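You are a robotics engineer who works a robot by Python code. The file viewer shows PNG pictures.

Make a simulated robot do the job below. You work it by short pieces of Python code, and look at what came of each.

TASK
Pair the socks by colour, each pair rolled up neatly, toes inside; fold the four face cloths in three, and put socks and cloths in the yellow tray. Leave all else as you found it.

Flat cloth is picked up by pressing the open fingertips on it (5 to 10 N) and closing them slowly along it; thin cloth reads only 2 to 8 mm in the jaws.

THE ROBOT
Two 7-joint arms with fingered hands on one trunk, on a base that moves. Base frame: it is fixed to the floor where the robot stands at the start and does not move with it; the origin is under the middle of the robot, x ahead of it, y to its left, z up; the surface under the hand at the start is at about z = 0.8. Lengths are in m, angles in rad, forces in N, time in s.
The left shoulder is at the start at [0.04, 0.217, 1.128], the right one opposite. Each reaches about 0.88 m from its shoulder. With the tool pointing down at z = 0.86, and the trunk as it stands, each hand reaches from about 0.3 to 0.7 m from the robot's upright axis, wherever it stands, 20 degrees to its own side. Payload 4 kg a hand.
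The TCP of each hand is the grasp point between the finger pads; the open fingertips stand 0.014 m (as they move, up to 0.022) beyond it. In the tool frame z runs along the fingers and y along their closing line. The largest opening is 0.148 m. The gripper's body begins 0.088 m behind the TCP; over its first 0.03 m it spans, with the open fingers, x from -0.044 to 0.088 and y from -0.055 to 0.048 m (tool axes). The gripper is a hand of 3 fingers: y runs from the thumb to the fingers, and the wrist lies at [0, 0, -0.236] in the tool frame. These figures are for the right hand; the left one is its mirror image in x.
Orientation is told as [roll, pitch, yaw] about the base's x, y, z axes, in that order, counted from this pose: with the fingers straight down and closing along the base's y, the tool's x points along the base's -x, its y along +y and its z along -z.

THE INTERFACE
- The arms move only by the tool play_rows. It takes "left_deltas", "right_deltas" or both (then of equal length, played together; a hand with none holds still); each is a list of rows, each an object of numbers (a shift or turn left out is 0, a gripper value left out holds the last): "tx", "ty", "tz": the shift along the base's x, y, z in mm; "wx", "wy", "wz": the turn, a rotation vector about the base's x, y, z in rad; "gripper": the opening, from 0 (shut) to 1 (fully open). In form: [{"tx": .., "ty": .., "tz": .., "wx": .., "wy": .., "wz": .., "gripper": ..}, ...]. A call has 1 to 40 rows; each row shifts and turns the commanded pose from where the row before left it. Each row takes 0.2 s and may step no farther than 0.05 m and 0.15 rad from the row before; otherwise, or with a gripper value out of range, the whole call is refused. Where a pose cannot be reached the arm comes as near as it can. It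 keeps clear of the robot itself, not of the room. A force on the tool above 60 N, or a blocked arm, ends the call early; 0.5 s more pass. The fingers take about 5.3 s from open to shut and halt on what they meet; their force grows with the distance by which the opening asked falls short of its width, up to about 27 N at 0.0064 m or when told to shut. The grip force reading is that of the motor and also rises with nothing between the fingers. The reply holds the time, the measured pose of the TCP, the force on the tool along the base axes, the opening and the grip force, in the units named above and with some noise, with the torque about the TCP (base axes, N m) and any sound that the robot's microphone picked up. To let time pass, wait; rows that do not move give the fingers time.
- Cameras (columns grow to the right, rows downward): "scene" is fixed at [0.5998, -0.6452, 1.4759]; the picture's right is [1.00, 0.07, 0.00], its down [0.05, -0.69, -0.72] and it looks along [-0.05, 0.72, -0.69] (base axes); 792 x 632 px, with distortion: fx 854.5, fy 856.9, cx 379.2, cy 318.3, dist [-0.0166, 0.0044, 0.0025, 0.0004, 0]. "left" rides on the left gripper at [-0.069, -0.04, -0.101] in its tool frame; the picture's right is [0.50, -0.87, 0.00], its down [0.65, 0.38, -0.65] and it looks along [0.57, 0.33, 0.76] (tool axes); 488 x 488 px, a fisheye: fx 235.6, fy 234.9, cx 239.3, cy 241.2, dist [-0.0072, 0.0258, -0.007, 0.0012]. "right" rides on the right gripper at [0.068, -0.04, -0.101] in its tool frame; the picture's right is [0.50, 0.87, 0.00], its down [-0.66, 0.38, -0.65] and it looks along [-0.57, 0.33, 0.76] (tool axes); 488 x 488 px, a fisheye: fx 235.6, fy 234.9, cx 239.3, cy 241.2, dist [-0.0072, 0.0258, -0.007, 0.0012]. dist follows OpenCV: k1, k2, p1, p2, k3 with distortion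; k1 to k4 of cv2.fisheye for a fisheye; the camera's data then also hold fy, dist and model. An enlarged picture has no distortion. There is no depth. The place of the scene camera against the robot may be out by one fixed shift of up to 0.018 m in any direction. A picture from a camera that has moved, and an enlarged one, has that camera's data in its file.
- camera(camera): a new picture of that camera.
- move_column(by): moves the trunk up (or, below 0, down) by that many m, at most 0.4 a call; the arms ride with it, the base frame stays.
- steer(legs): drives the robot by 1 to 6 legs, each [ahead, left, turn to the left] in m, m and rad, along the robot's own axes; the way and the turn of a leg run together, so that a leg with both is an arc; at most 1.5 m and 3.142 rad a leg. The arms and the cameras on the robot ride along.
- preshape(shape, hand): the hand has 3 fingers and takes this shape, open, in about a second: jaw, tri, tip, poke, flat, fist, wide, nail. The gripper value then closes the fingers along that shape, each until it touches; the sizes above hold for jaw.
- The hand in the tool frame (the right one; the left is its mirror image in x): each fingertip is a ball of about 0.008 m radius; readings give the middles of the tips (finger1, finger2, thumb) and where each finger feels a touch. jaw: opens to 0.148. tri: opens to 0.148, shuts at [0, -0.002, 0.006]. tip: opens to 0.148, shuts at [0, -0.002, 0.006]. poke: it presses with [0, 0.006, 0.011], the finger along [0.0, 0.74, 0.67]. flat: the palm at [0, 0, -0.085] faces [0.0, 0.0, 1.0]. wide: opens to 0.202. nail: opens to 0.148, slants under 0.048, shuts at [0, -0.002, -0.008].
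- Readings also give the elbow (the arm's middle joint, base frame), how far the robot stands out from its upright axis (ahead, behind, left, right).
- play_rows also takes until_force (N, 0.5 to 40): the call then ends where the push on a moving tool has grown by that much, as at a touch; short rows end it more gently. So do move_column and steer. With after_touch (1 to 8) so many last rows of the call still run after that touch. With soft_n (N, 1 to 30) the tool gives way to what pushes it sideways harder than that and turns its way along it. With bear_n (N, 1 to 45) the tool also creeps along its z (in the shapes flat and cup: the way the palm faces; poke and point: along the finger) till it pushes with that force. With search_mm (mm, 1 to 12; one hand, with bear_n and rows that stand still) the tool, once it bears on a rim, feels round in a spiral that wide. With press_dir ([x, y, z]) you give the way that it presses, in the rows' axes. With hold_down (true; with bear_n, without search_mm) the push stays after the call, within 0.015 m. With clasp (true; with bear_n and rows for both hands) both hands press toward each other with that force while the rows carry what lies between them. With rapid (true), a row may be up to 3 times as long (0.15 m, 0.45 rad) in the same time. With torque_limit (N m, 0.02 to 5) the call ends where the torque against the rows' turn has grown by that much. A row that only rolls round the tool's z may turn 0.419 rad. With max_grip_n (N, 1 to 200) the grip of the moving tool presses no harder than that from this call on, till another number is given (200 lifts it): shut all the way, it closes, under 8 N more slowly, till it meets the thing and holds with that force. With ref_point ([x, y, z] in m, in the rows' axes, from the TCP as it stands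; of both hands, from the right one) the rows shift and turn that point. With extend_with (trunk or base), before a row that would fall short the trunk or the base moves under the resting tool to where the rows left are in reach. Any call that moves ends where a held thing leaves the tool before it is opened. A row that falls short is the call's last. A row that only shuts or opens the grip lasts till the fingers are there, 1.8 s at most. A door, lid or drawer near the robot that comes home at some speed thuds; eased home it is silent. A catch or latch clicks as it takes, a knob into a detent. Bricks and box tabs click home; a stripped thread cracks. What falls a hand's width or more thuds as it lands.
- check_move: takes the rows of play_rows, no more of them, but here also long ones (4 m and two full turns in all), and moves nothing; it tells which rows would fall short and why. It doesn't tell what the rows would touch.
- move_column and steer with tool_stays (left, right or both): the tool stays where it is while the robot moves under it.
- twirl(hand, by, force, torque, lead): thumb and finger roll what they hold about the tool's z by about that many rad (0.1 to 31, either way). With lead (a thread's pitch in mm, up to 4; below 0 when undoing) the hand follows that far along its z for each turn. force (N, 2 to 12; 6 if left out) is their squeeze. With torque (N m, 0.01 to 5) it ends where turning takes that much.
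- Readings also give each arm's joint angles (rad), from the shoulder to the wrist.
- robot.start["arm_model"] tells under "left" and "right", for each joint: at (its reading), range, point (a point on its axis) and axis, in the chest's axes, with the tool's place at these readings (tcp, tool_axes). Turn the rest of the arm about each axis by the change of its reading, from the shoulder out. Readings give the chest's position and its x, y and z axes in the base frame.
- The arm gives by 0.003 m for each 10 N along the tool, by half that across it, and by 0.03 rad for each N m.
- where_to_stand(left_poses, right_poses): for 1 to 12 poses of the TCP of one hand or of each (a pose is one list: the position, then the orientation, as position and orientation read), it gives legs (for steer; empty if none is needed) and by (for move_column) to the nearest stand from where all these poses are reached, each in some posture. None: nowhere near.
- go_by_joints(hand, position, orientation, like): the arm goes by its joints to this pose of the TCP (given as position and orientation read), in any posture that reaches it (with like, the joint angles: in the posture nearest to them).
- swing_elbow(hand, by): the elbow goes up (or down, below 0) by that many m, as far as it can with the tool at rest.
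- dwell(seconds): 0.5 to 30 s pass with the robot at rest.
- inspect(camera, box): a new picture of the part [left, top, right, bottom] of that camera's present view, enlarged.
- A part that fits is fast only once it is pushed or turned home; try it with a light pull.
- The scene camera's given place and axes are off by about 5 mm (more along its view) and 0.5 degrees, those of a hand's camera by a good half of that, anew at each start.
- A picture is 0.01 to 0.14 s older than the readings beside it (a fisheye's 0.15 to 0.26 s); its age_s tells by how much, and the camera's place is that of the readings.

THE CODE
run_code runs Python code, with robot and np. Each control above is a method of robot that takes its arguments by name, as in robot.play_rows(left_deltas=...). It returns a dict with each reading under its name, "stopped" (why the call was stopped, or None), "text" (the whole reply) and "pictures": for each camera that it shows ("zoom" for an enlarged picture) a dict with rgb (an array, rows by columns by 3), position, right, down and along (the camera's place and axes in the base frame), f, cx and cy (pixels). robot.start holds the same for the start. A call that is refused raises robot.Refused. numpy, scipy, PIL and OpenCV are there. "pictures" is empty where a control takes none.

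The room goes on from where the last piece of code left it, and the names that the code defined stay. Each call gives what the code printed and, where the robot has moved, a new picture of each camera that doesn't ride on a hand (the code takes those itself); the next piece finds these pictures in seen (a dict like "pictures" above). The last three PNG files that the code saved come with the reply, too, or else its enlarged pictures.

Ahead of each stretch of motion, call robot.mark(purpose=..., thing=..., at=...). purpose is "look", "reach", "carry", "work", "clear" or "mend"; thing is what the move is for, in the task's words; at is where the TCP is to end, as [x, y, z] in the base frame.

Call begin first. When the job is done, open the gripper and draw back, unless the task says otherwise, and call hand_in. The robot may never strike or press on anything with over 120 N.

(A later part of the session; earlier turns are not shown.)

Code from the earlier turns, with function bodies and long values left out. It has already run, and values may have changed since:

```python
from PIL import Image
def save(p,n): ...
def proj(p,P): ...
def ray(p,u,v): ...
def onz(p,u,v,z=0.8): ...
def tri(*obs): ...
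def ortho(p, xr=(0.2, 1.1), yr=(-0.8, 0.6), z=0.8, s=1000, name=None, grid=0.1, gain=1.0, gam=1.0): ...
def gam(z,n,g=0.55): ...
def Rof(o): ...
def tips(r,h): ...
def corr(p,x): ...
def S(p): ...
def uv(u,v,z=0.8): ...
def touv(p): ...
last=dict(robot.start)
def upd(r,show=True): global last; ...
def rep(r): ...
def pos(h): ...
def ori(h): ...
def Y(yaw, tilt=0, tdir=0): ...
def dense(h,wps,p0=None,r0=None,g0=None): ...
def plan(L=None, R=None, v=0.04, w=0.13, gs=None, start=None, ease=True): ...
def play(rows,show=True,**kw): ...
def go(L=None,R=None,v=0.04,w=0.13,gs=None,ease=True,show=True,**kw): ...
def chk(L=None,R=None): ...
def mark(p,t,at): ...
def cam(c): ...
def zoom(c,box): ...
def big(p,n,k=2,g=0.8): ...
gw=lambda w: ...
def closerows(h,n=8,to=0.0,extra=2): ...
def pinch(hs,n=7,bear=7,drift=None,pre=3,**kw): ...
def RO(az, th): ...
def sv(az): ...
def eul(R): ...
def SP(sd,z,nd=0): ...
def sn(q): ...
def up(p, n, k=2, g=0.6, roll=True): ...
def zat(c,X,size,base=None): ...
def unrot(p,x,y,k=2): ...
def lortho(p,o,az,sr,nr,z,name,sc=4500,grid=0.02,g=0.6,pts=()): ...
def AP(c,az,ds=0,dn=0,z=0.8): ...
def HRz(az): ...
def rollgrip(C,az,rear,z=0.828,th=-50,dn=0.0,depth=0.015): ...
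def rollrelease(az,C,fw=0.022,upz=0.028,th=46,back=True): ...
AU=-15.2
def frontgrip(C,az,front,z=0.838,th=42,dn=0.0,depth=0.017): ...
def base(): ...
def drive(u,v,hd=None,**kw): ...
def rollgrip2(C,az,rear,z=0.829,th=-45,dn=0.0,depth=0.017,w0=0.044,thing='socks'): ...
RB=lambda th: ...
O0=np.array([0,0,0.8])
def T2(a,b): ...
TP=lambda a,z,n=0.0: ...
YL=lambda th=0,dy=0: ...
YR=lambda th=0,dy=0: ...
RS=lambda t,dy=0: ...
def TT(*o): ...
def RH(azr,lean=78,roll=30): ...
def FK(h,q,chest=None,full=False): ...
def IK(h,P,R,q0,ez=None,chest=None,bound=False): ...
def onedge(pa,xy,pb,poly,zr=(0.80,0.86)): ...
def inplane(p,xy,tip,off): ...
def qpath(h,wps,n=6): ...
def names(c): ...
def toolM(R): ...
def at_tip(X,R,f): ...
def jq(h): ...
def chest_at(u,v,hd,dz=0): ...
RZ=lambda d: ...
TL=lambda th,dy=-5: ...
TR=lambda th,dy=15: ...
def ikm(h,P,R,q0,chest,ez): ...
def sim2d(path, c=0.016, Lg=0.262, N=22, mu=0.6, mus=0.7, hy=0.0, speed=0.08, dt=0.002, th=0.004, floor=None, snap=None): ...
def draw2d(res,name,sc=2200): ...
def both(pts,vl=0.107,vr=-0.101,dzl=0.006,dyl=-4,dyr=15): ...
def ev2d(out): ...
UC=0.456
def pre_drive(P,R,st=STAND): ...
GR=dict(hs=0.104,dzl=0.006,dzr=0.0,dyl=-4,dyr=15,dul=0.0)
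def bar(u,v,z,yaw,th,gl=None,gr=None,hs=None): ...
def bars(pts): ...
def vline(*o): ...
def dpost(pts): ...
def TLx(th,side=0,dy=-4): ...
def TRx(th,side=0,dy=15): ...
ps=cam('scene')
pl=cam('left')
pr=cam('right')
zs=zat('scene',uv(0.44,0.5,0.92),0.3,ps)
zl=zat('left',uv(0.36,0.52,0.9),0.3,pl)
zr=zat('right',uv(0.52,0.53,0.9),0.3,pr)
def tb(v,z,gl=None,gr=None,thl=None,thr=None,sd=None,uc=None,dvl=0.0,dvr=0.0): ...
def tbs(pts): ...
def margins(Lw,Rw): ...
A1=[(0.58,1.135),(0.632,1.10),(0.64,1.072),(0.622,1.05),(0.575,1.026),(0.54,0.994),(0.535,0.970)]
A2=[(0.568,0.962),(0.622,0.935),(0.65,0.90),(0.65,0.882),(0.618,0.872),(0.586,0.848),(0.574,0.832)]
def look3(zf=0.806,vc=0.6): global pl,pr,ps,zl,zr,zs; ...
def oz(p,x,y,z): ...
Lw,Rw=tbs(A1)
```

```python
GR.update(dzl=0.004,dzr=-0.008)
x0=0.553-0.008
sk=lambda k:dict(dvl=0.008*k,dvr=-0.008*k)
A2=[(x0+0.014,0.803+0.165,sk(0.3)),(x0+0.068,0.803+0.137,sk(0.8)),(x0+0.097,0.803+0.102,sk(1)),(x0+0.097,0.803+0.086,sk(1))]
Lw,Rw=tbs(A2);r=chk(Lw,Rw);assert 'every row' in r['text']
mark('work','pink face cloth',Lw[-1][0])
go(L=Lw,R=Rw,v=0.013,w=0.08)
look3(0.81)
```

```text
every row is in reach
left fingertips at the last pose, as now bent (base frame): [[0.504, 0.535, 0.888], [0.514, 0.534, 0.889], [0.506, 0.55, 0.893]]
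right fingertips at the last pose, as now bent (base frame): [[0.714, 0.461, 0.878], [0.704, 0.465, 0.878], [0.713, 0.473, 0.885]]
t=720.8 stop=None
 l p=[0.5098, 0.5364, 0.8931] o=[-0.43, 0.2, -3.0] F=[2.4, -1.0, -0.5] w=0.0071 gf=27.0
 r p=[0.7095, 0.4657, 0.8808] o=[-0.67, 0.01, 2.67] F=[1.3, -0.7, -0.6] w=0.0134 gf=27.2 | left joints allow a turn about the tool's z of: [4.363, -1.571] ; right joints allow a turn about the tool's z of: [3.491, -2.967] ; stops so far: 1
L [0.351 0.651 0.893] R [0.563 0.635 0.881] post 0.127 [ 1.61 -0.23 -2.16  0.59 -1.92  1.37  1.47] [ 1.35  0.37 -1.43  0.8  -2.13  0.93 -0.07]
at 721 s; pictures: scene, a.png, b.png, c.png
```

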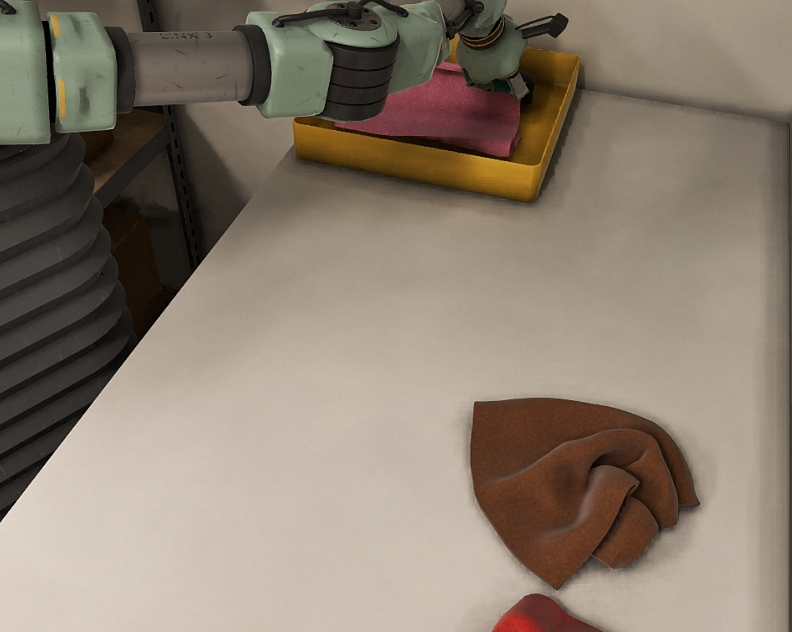

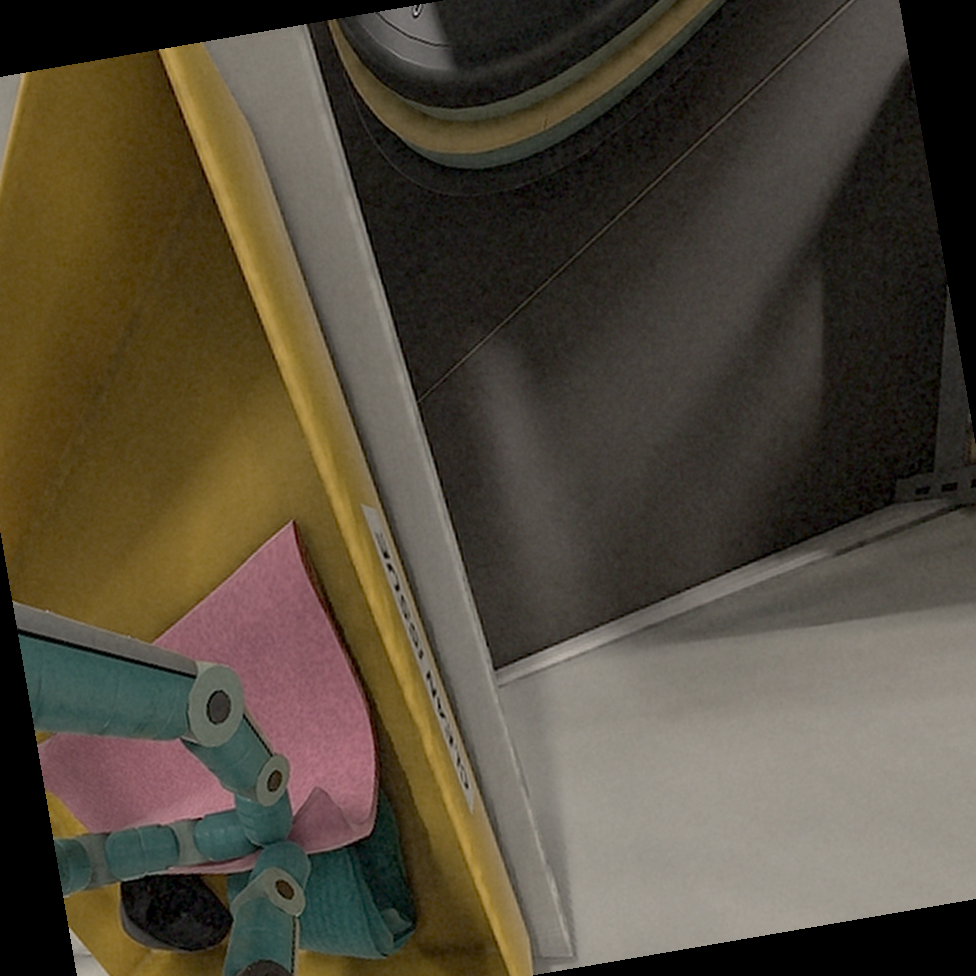

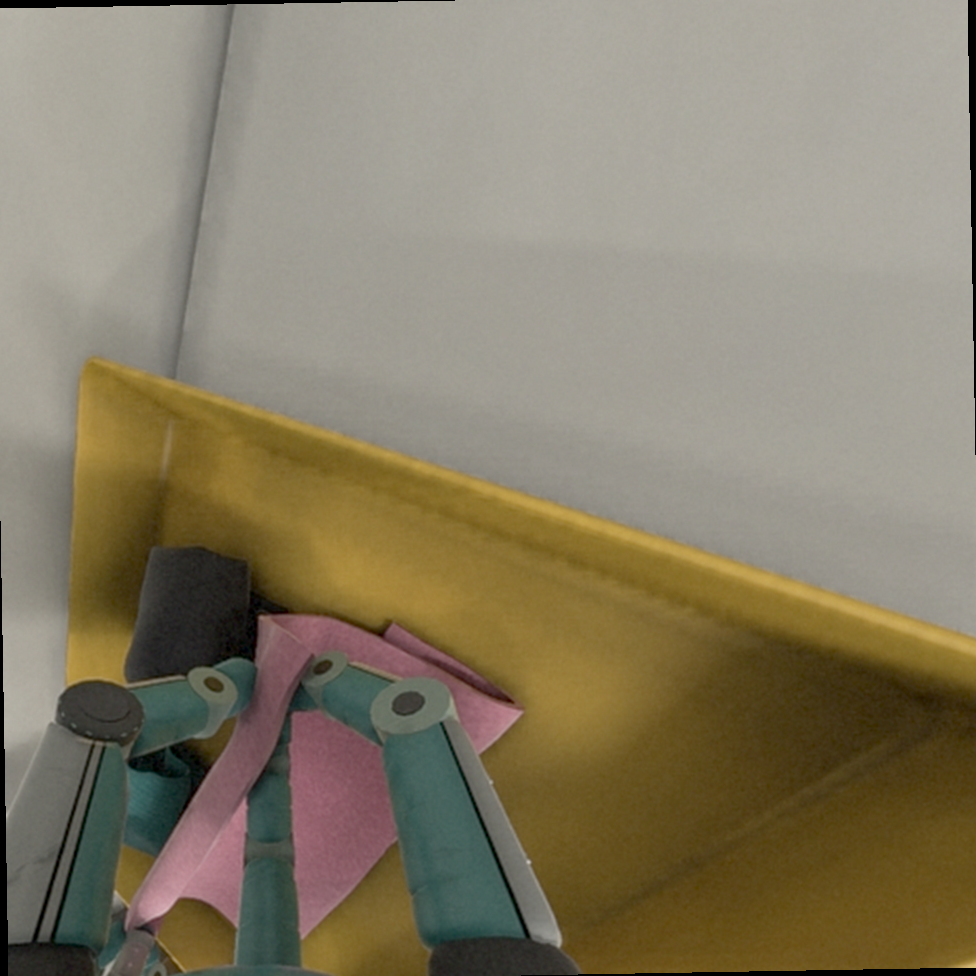

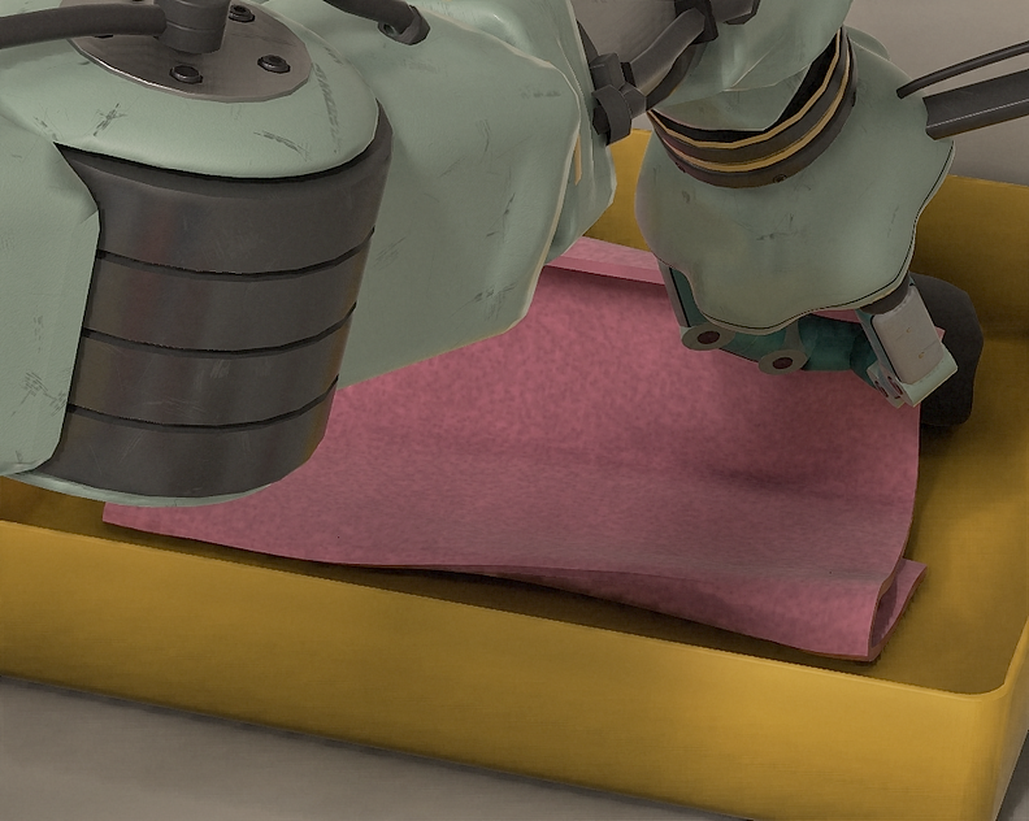

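```python
def zbox(c,p,u0,u1,v0,v1,z):
    q=proj(p,np.array([uv(a,b,zz) for a in np.linspace(u0,u1,4) for b in np.linspace(v0,v1,4) for zz in(z,z+0.02)]));H,W=p['rgb'].shape[:2]
    lo=q.min(0);hi=q.max(0);cx=(lo+hi)/2;r=max((hi-lo)/2*[H/W,1]);rx=r*W/H
    cx=np.clip(cx,[rx,r],[W-rx,H-r]) if 2*r<H else np.array([W/2,H/2])
    return zoom(c,[max(0,cx[0]-rx),max(0,cx[1]-r),min(W,cx[0]+rx),min(H,cx[1]+r)])
def look3(zf=0.812,vc=0.6,dv=0.075):
    global pl,pr,ps,zl,zr,zs
    pl=cam('left');pr=cam('right');ps=cam('scene')
    zl=zbox('left',pl,UC-0.15,UC-0.05,vc-dv,vc+dv,zf);zr=zbox('right',pr,UC+0.06,UC+0.16,vc-dv,vc+dv,zf);zs=zat('scene',uv(UC,vc,zf+0.02),0.26,ps)
    a=lortho(zl,O0,AU,(UC-0.16,UC-0.04),(vc-dv-0.01,vc+dv+0.01),zf,None,sc=4500,grid=0.01);b=lortho(zr,O0,AU,(UC+0.05,UC+0.17),(vc-dv-0.01,vc+dv+0.01),zf,None,sc=4500,grid=0.01)
    Image.fromarray(np.hstack([a,b])).save('a.png')
    up(zl,'b.png',k=2);up(zr,'c.png',k=2);I_=np.hstack([np.array(Image.open('b.png').resize((732,732))),np.array(Image.open('c.png').resize((732,732)))]);Image.fromarray(I_).save('b.png')
    big(zs,'c.png',1.3,0.7)
    print('L',touv(pos('left')).round(3),'R',touv(pos('right')).round(3),'post',round(dpost(FK('left',jq('left'),None,True)[2]),3),jq('left').round(2),jq('right').round(2))
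look3()
```

```text
L [0.351 0.651 0.893] R [0.563 0.635 0.881] post 0.127 [ 1.61 -0.23 -2.16  0.59 -1.92  1.37  1.47] [ 1.35  0.37 -1.43  0.8  -2.13  0.93 -0.07]
at 721 s; pictures: a.png, b.png, c.png
```

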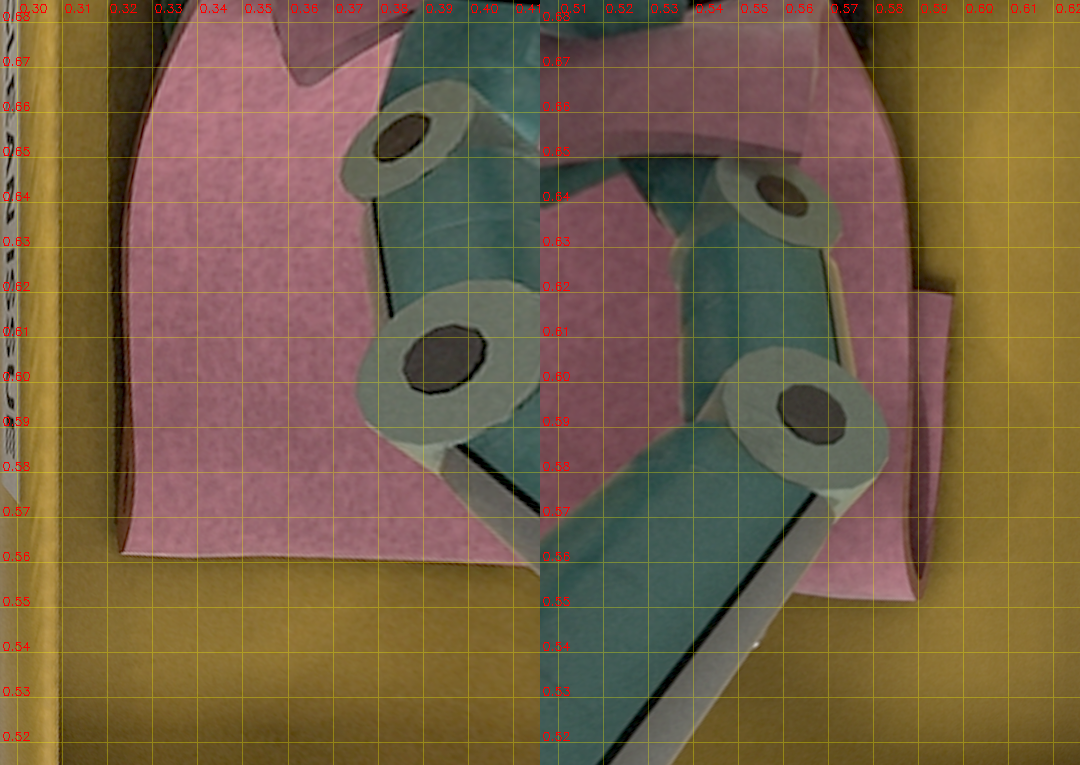

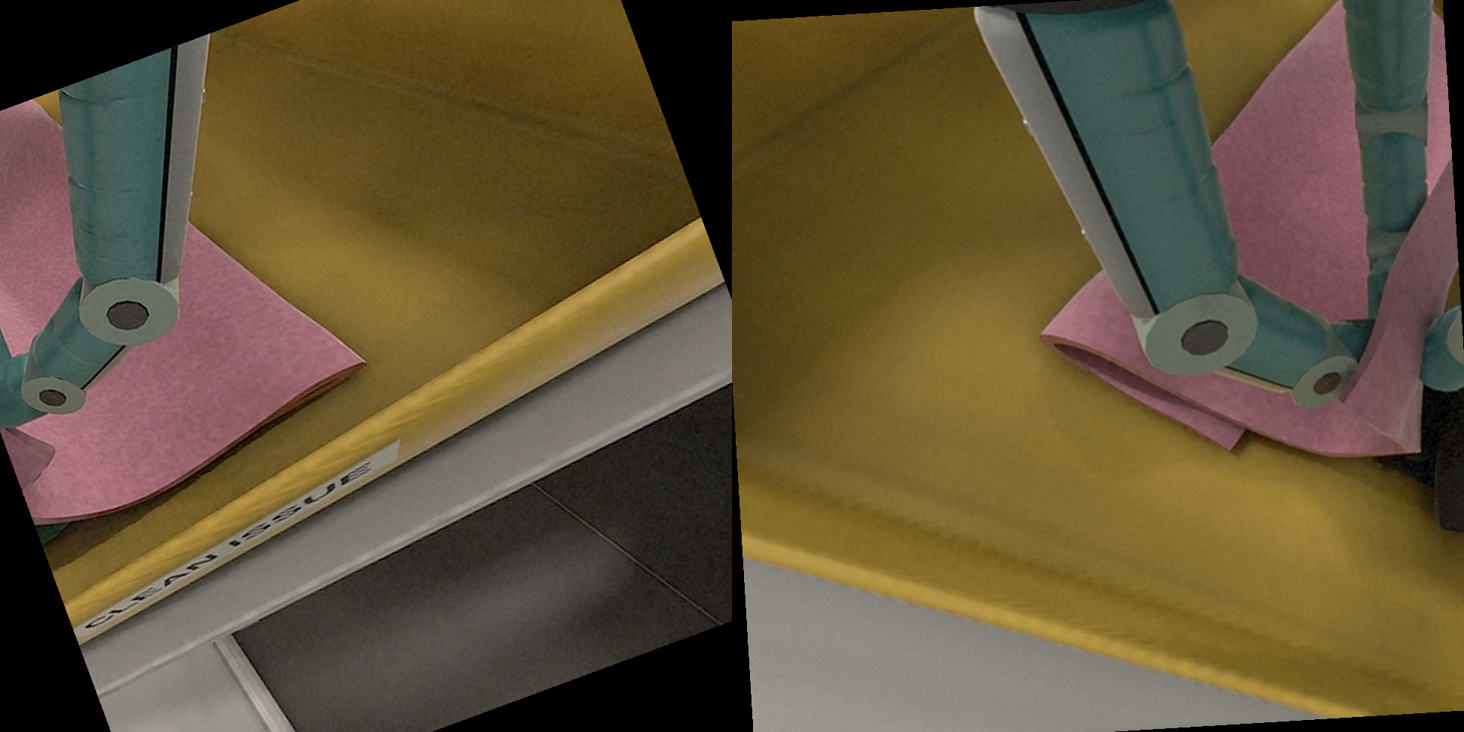

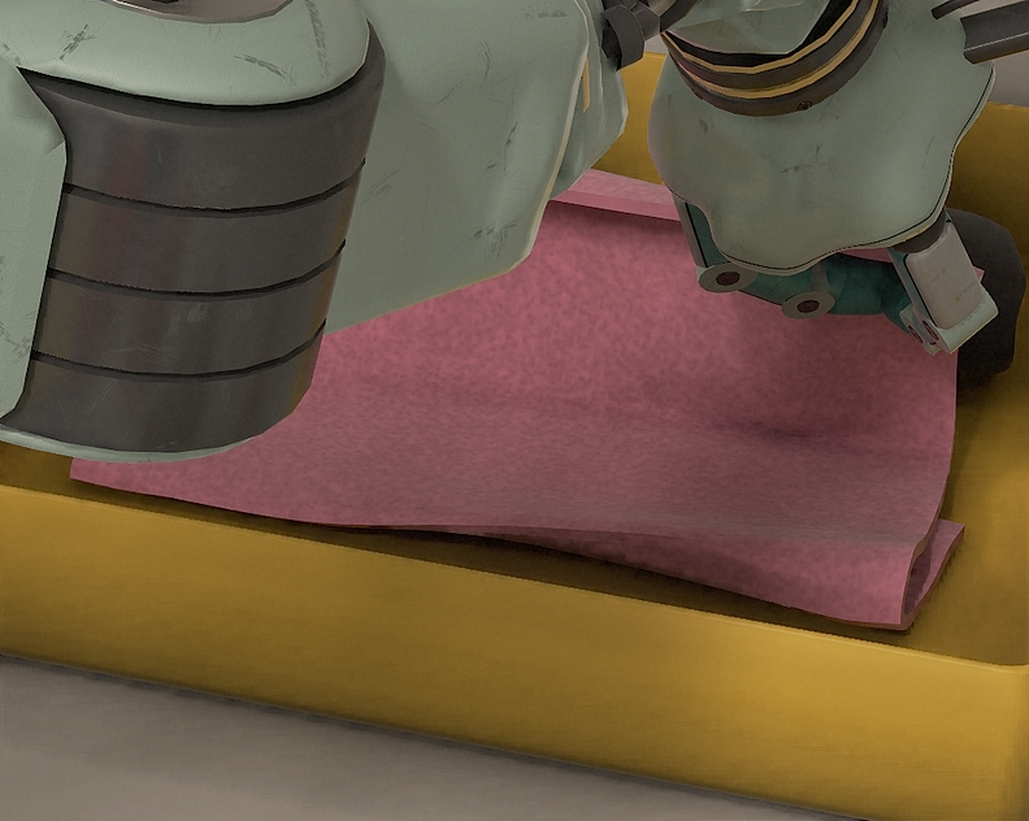

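```python
GR.update(dzl=0.003,dzr=-0.014)
A0=[(0.625,0.94),(0.605,1.0),(0.625,1.05),(0.65,1.078)]
A1=[(0.648,1.066),(0.632,1.05),(0.585,1.026),(0.55,0.994),(0.544,0.967)]
Lw,Rw=tbs(A0+A1);r=chk(Lw,Rw);assert 'every row' in r['text']
mark('mend','pink face cloth',Lw[-1][0])
go(L=Lw,R=Rw,v=[0.022,0.022,0.02,0.014,0.008,0.010,0.013,0.013,0.012],w=0.08)
look3(0.807)
```

```text
every row is in reach
left fingertips at the last pose, as now bent (base frame): [[0.474, 0.432, 0.965], [0.484, 0.43, 0.965], [0.476, 0.446, 0.969]]
right fingertips at the last pose, as now bent (base frame): [[0.688, 0.371, 0.951], [0.679, 0.376, 0.951], [0.689, 0.385, 0.955]]
t=726.7 stop=None
 l p=[0.4781, 0.4334, 0.9709] o=[-0.32, 0.16, -2.98] F=[2.4, -0.6, 0.2] w=0.0071 gf=27.5
 r p=[0.6831, 0.3767, 0.9535] o=[-0.42, 0.07, 2.63] F=[0.6, 0.2, 0.7] w=0.0133 gf=27.2 | left joints allow a turn about the tool's z of: [4.712, -1.396] ; right joints allow a turn about the tool's z of: [3.316, -2.967] ; stops so far: 1
L [0.348 0.544 0.971] R [0.56  0.543 0.954] post 0.113 [ 1.87 -0.15 -2.06  1.1  -1.86  1.52  1.72] [ 1.59  0.56 -1.61  1.18 -2.17  1.39  0.  ]
at 727 s; pictures: scene, a.png, b.png, c.png
```

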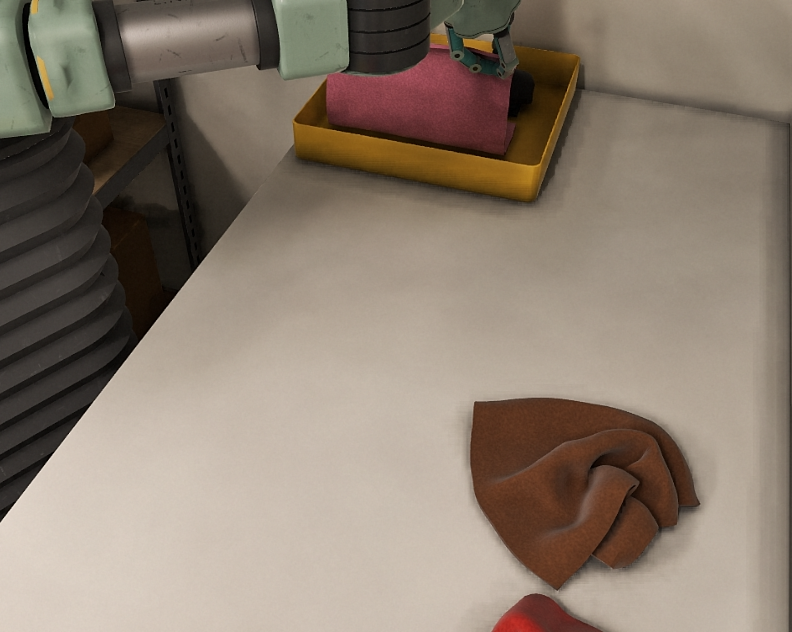

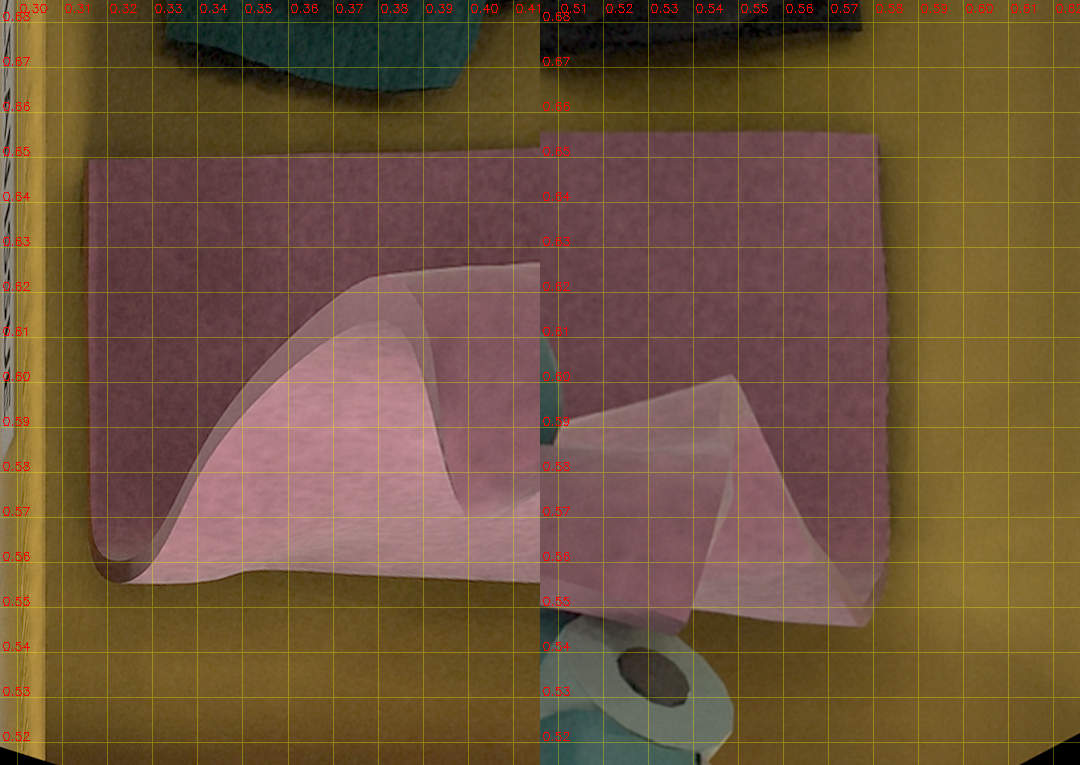

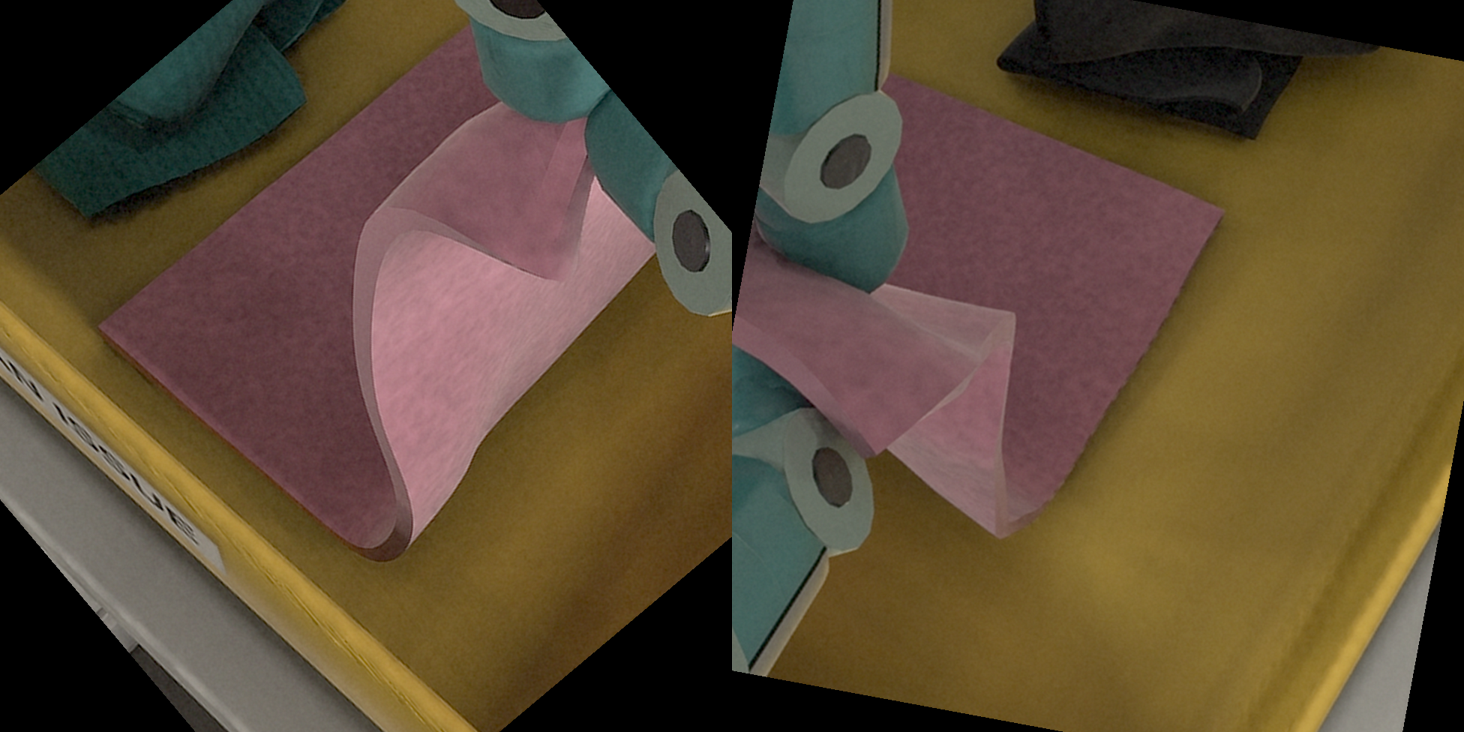

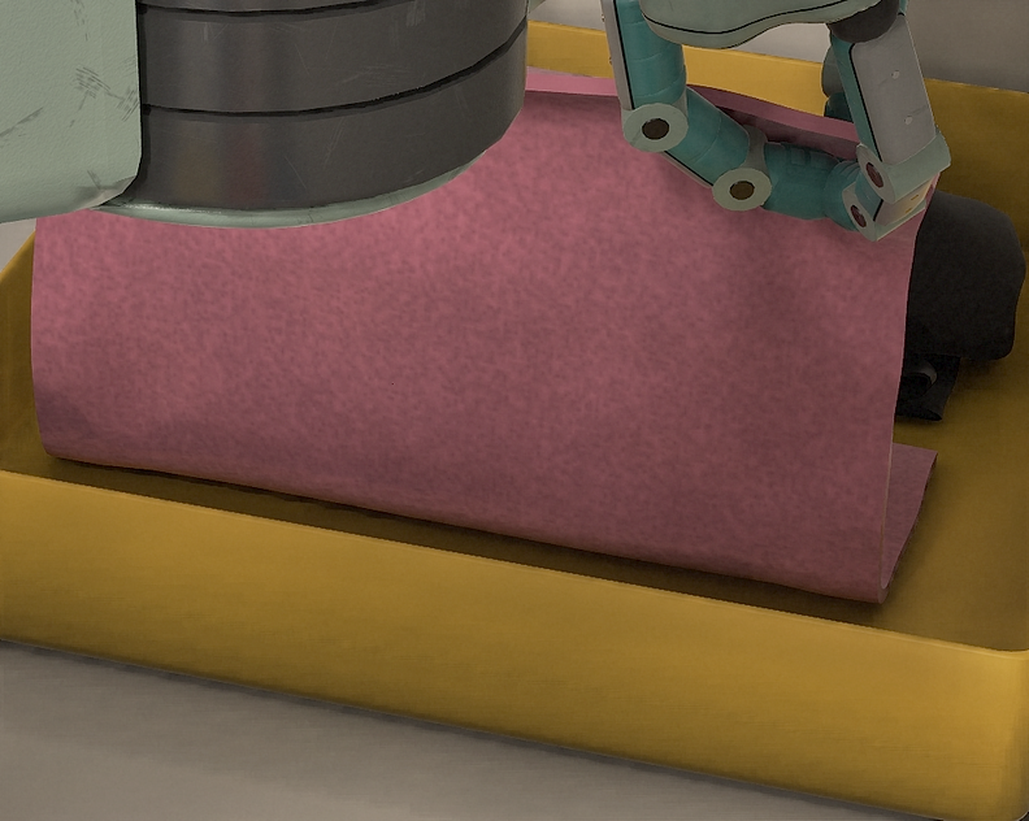

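```python
GR.update(dzl=0.003,dzr=-0.020)
A2=[(0.566,0.968),(0.622,0.941),(0.654,0.906),(0.656,0.890)]
Lw,Rw=tbs(A2);r=chk(Lw,Rw);assert 'every row' in r['text']
mark('work','pink face cloth',Lw[-1][0])
go(L=Lw,R=Rw,v=0.013,w=0.08)
look3(0.812,0.61)
```

```text
every row is in reach
left fingertips at the last pose, as now bent (base frame): [[0.506, 0.54, 0.887], [0.516, 0.538, 0.887], [0.508, 0.554, 0.893]]
right fingertips at the last pose, as now bent (base frame): [[0.72, 0.481, 0.866], [0.71, 0.485, 0.867], [0.719, 0.493, 0.874]]
t=730.8 stop=None
 l p=[0.5118, 0.541, 0.8925] o=[-0.46, 0.21, -3.0] F=[1.7, -0.9, 0.0] w=0.0071 gf=27.0
 r p=[0.7166, 0.4872, 0.8689] o=[-0.71, 0.0, 2.68] F=[2.2, -0.4, 0.3] w=0.0133 gf=26.8 | left joints allow a turn about the tool's z of: [4.363, -1.571] ; right joints allow a turn about the tool's z of: [3.491, -2.793] ; stops so far: 1
L [0.352 0.656 0.892] R [0.564 0.658 0.869] post 0.129 [ 1.6  -0.24 -2.17  0.59 -1.94  1.36  1.49] [ 1.33  0.27 -1.38  0.57 -2.02  0.84 -0.24]
at 731 s; pictures: scene, a.png, b.png, c.png
```

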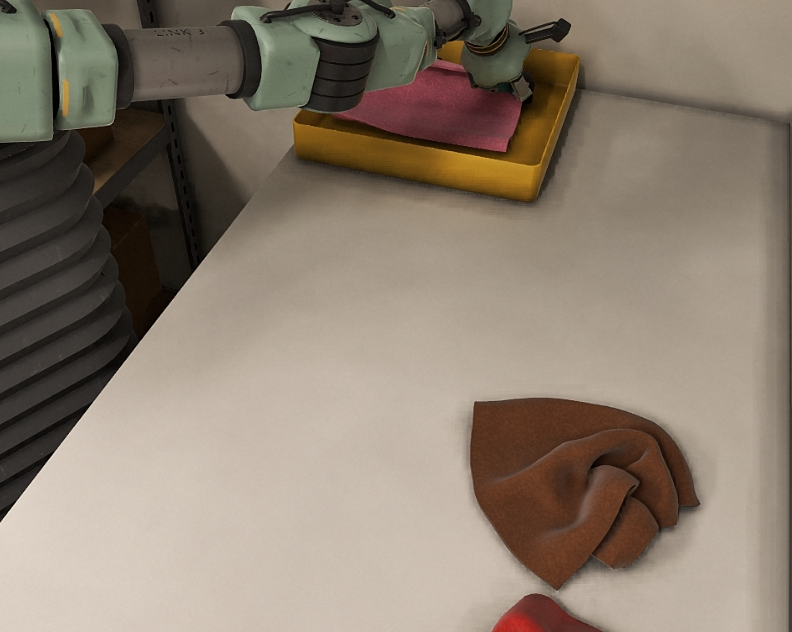

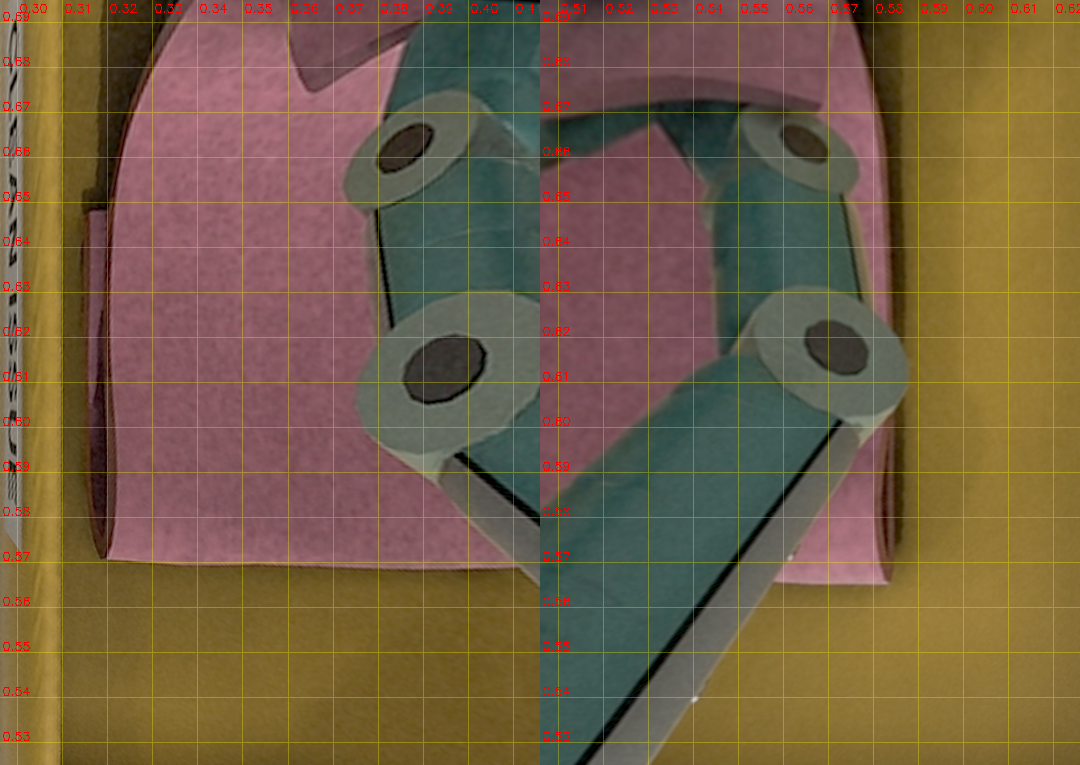

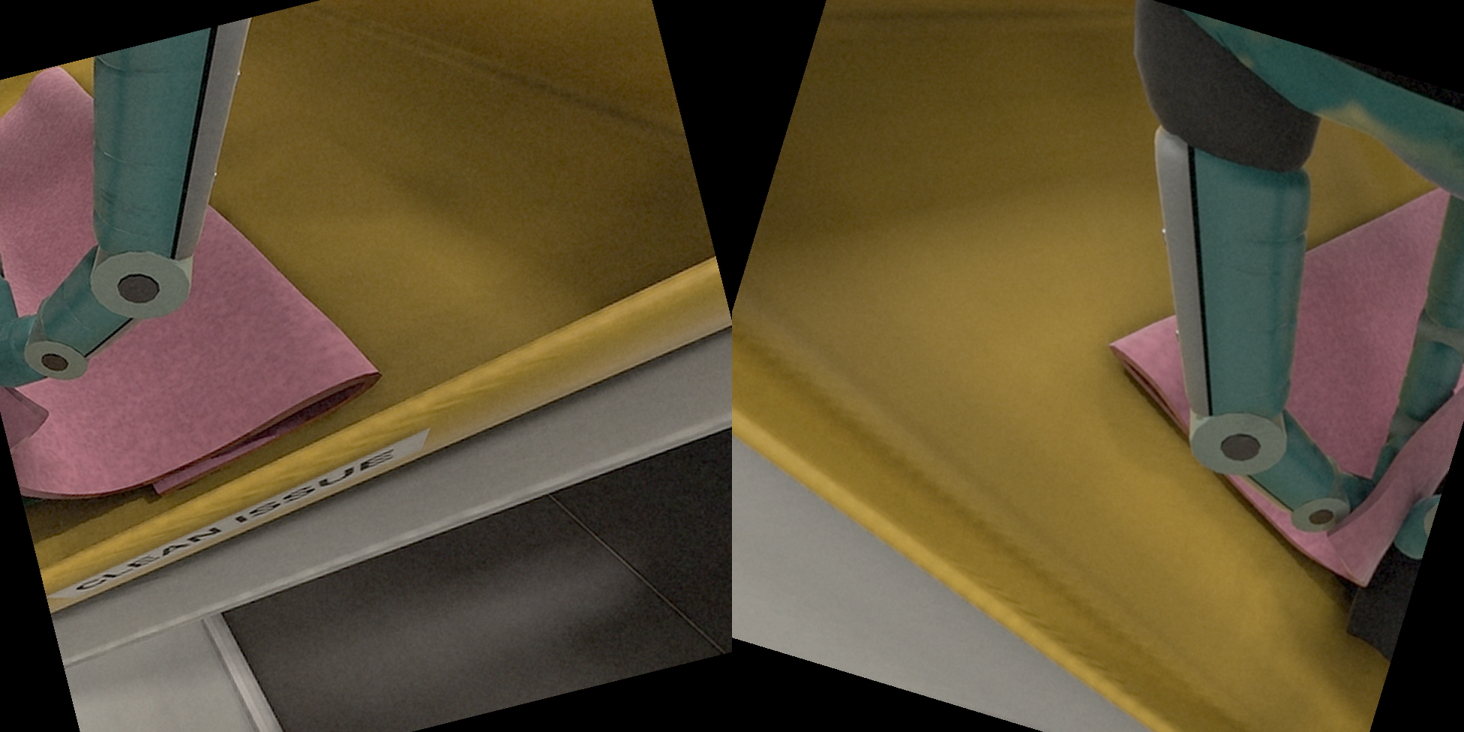

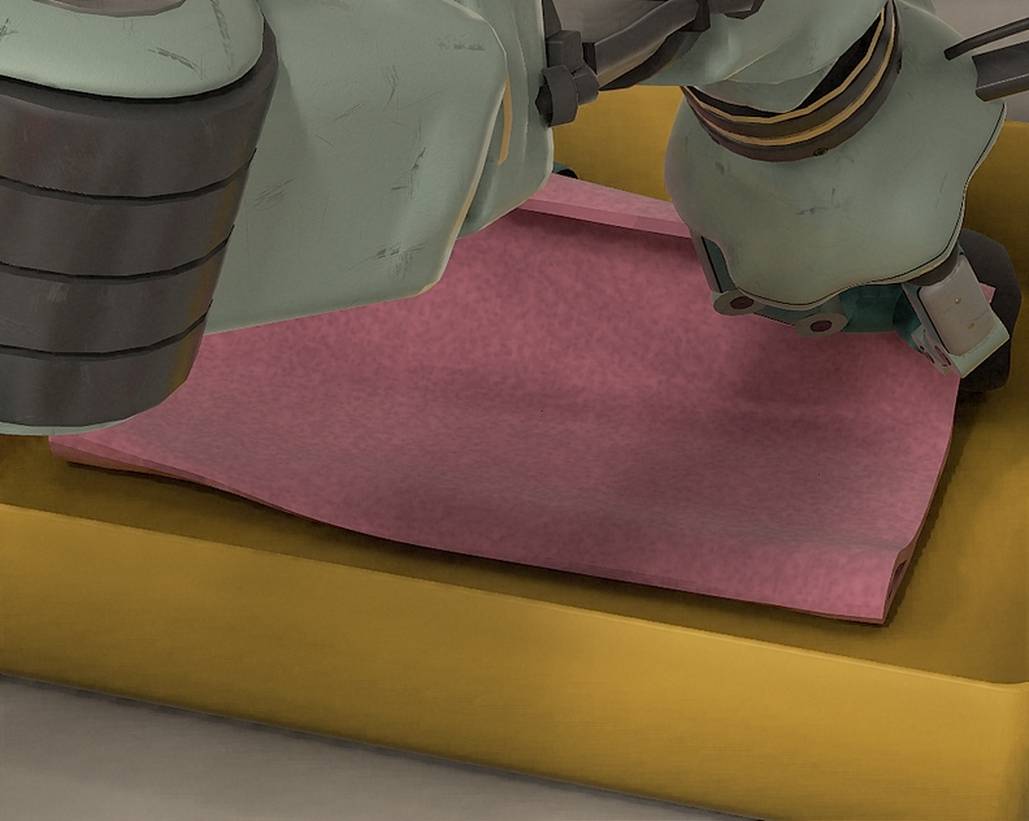

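```python
GR.update(dzl=0.0,dzr=0.0)
Lw=[tb(v,z,thl=th)[0] for v,z,th in[(0.651,0.884,-28),(0.622,0.876,-27),(0.595,0.857,-26),(0.581,0.839,-25)]]
Rw=[tb(v,z,thr=th,sd=sd)[1] for v,z,th,sd in[(0.653,0.865,-39,-10),(0.632,0.861,-36,-9),(0.608,0.851,-32,-7),(0.595,0.839,-30,-5)]]
r=chk(Lw,Rw);assert 'every row' in r['text']
mark('work','pink face cloth',Lw[-1][0])
go(L=Lw,R=Rw,v=0.012,w=0.08)
look3(0.816,0.61)
```

```text
every row is in reach
left fingertips at the last pose, as now bent (base frame): [[0.484, 0.468, 0.834], [0.494, 0.466, 0.834], [0.486, 0.482, 0.839]]
right fingertips at the last pose, as now bent (base frame): [[0.701, 0.42, 0.837], [0.692, 0.425, 0.838], [0.701, 0.433, 0.843]]
t=733.2 stop=None
 l p=[0.489, 0.4695, 0.8394] o=[-0.4, 0.18, -2.99] F=[2.7, -0.8, 0.4] w=0.0071 gf=27.0
 r p=[0.6972, 0.4261, 0.8394] o=[-0.53, -0.04, 2.65] F=[0.1, 0.1, -0.1] w=0.0132 gf=27.6 | left joints allow a turn about the tool's z of: [4.712, -1.571] ; right joints allow a turn about the tool's z of: [3.491, -2.793] ; stops so far: 1
L [0.349 0.581 0.839] R [0.561 0.594 0.839] post 0.119 [ 1.58 -0.19 -2.13  0.92 -2.08  1.38  1.79] [ 1.32  0.42 -1.47  0.83 -2.07  1.03 -0.11]
at 733 s; pictures: scene, a.png, b.png, c.png
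```

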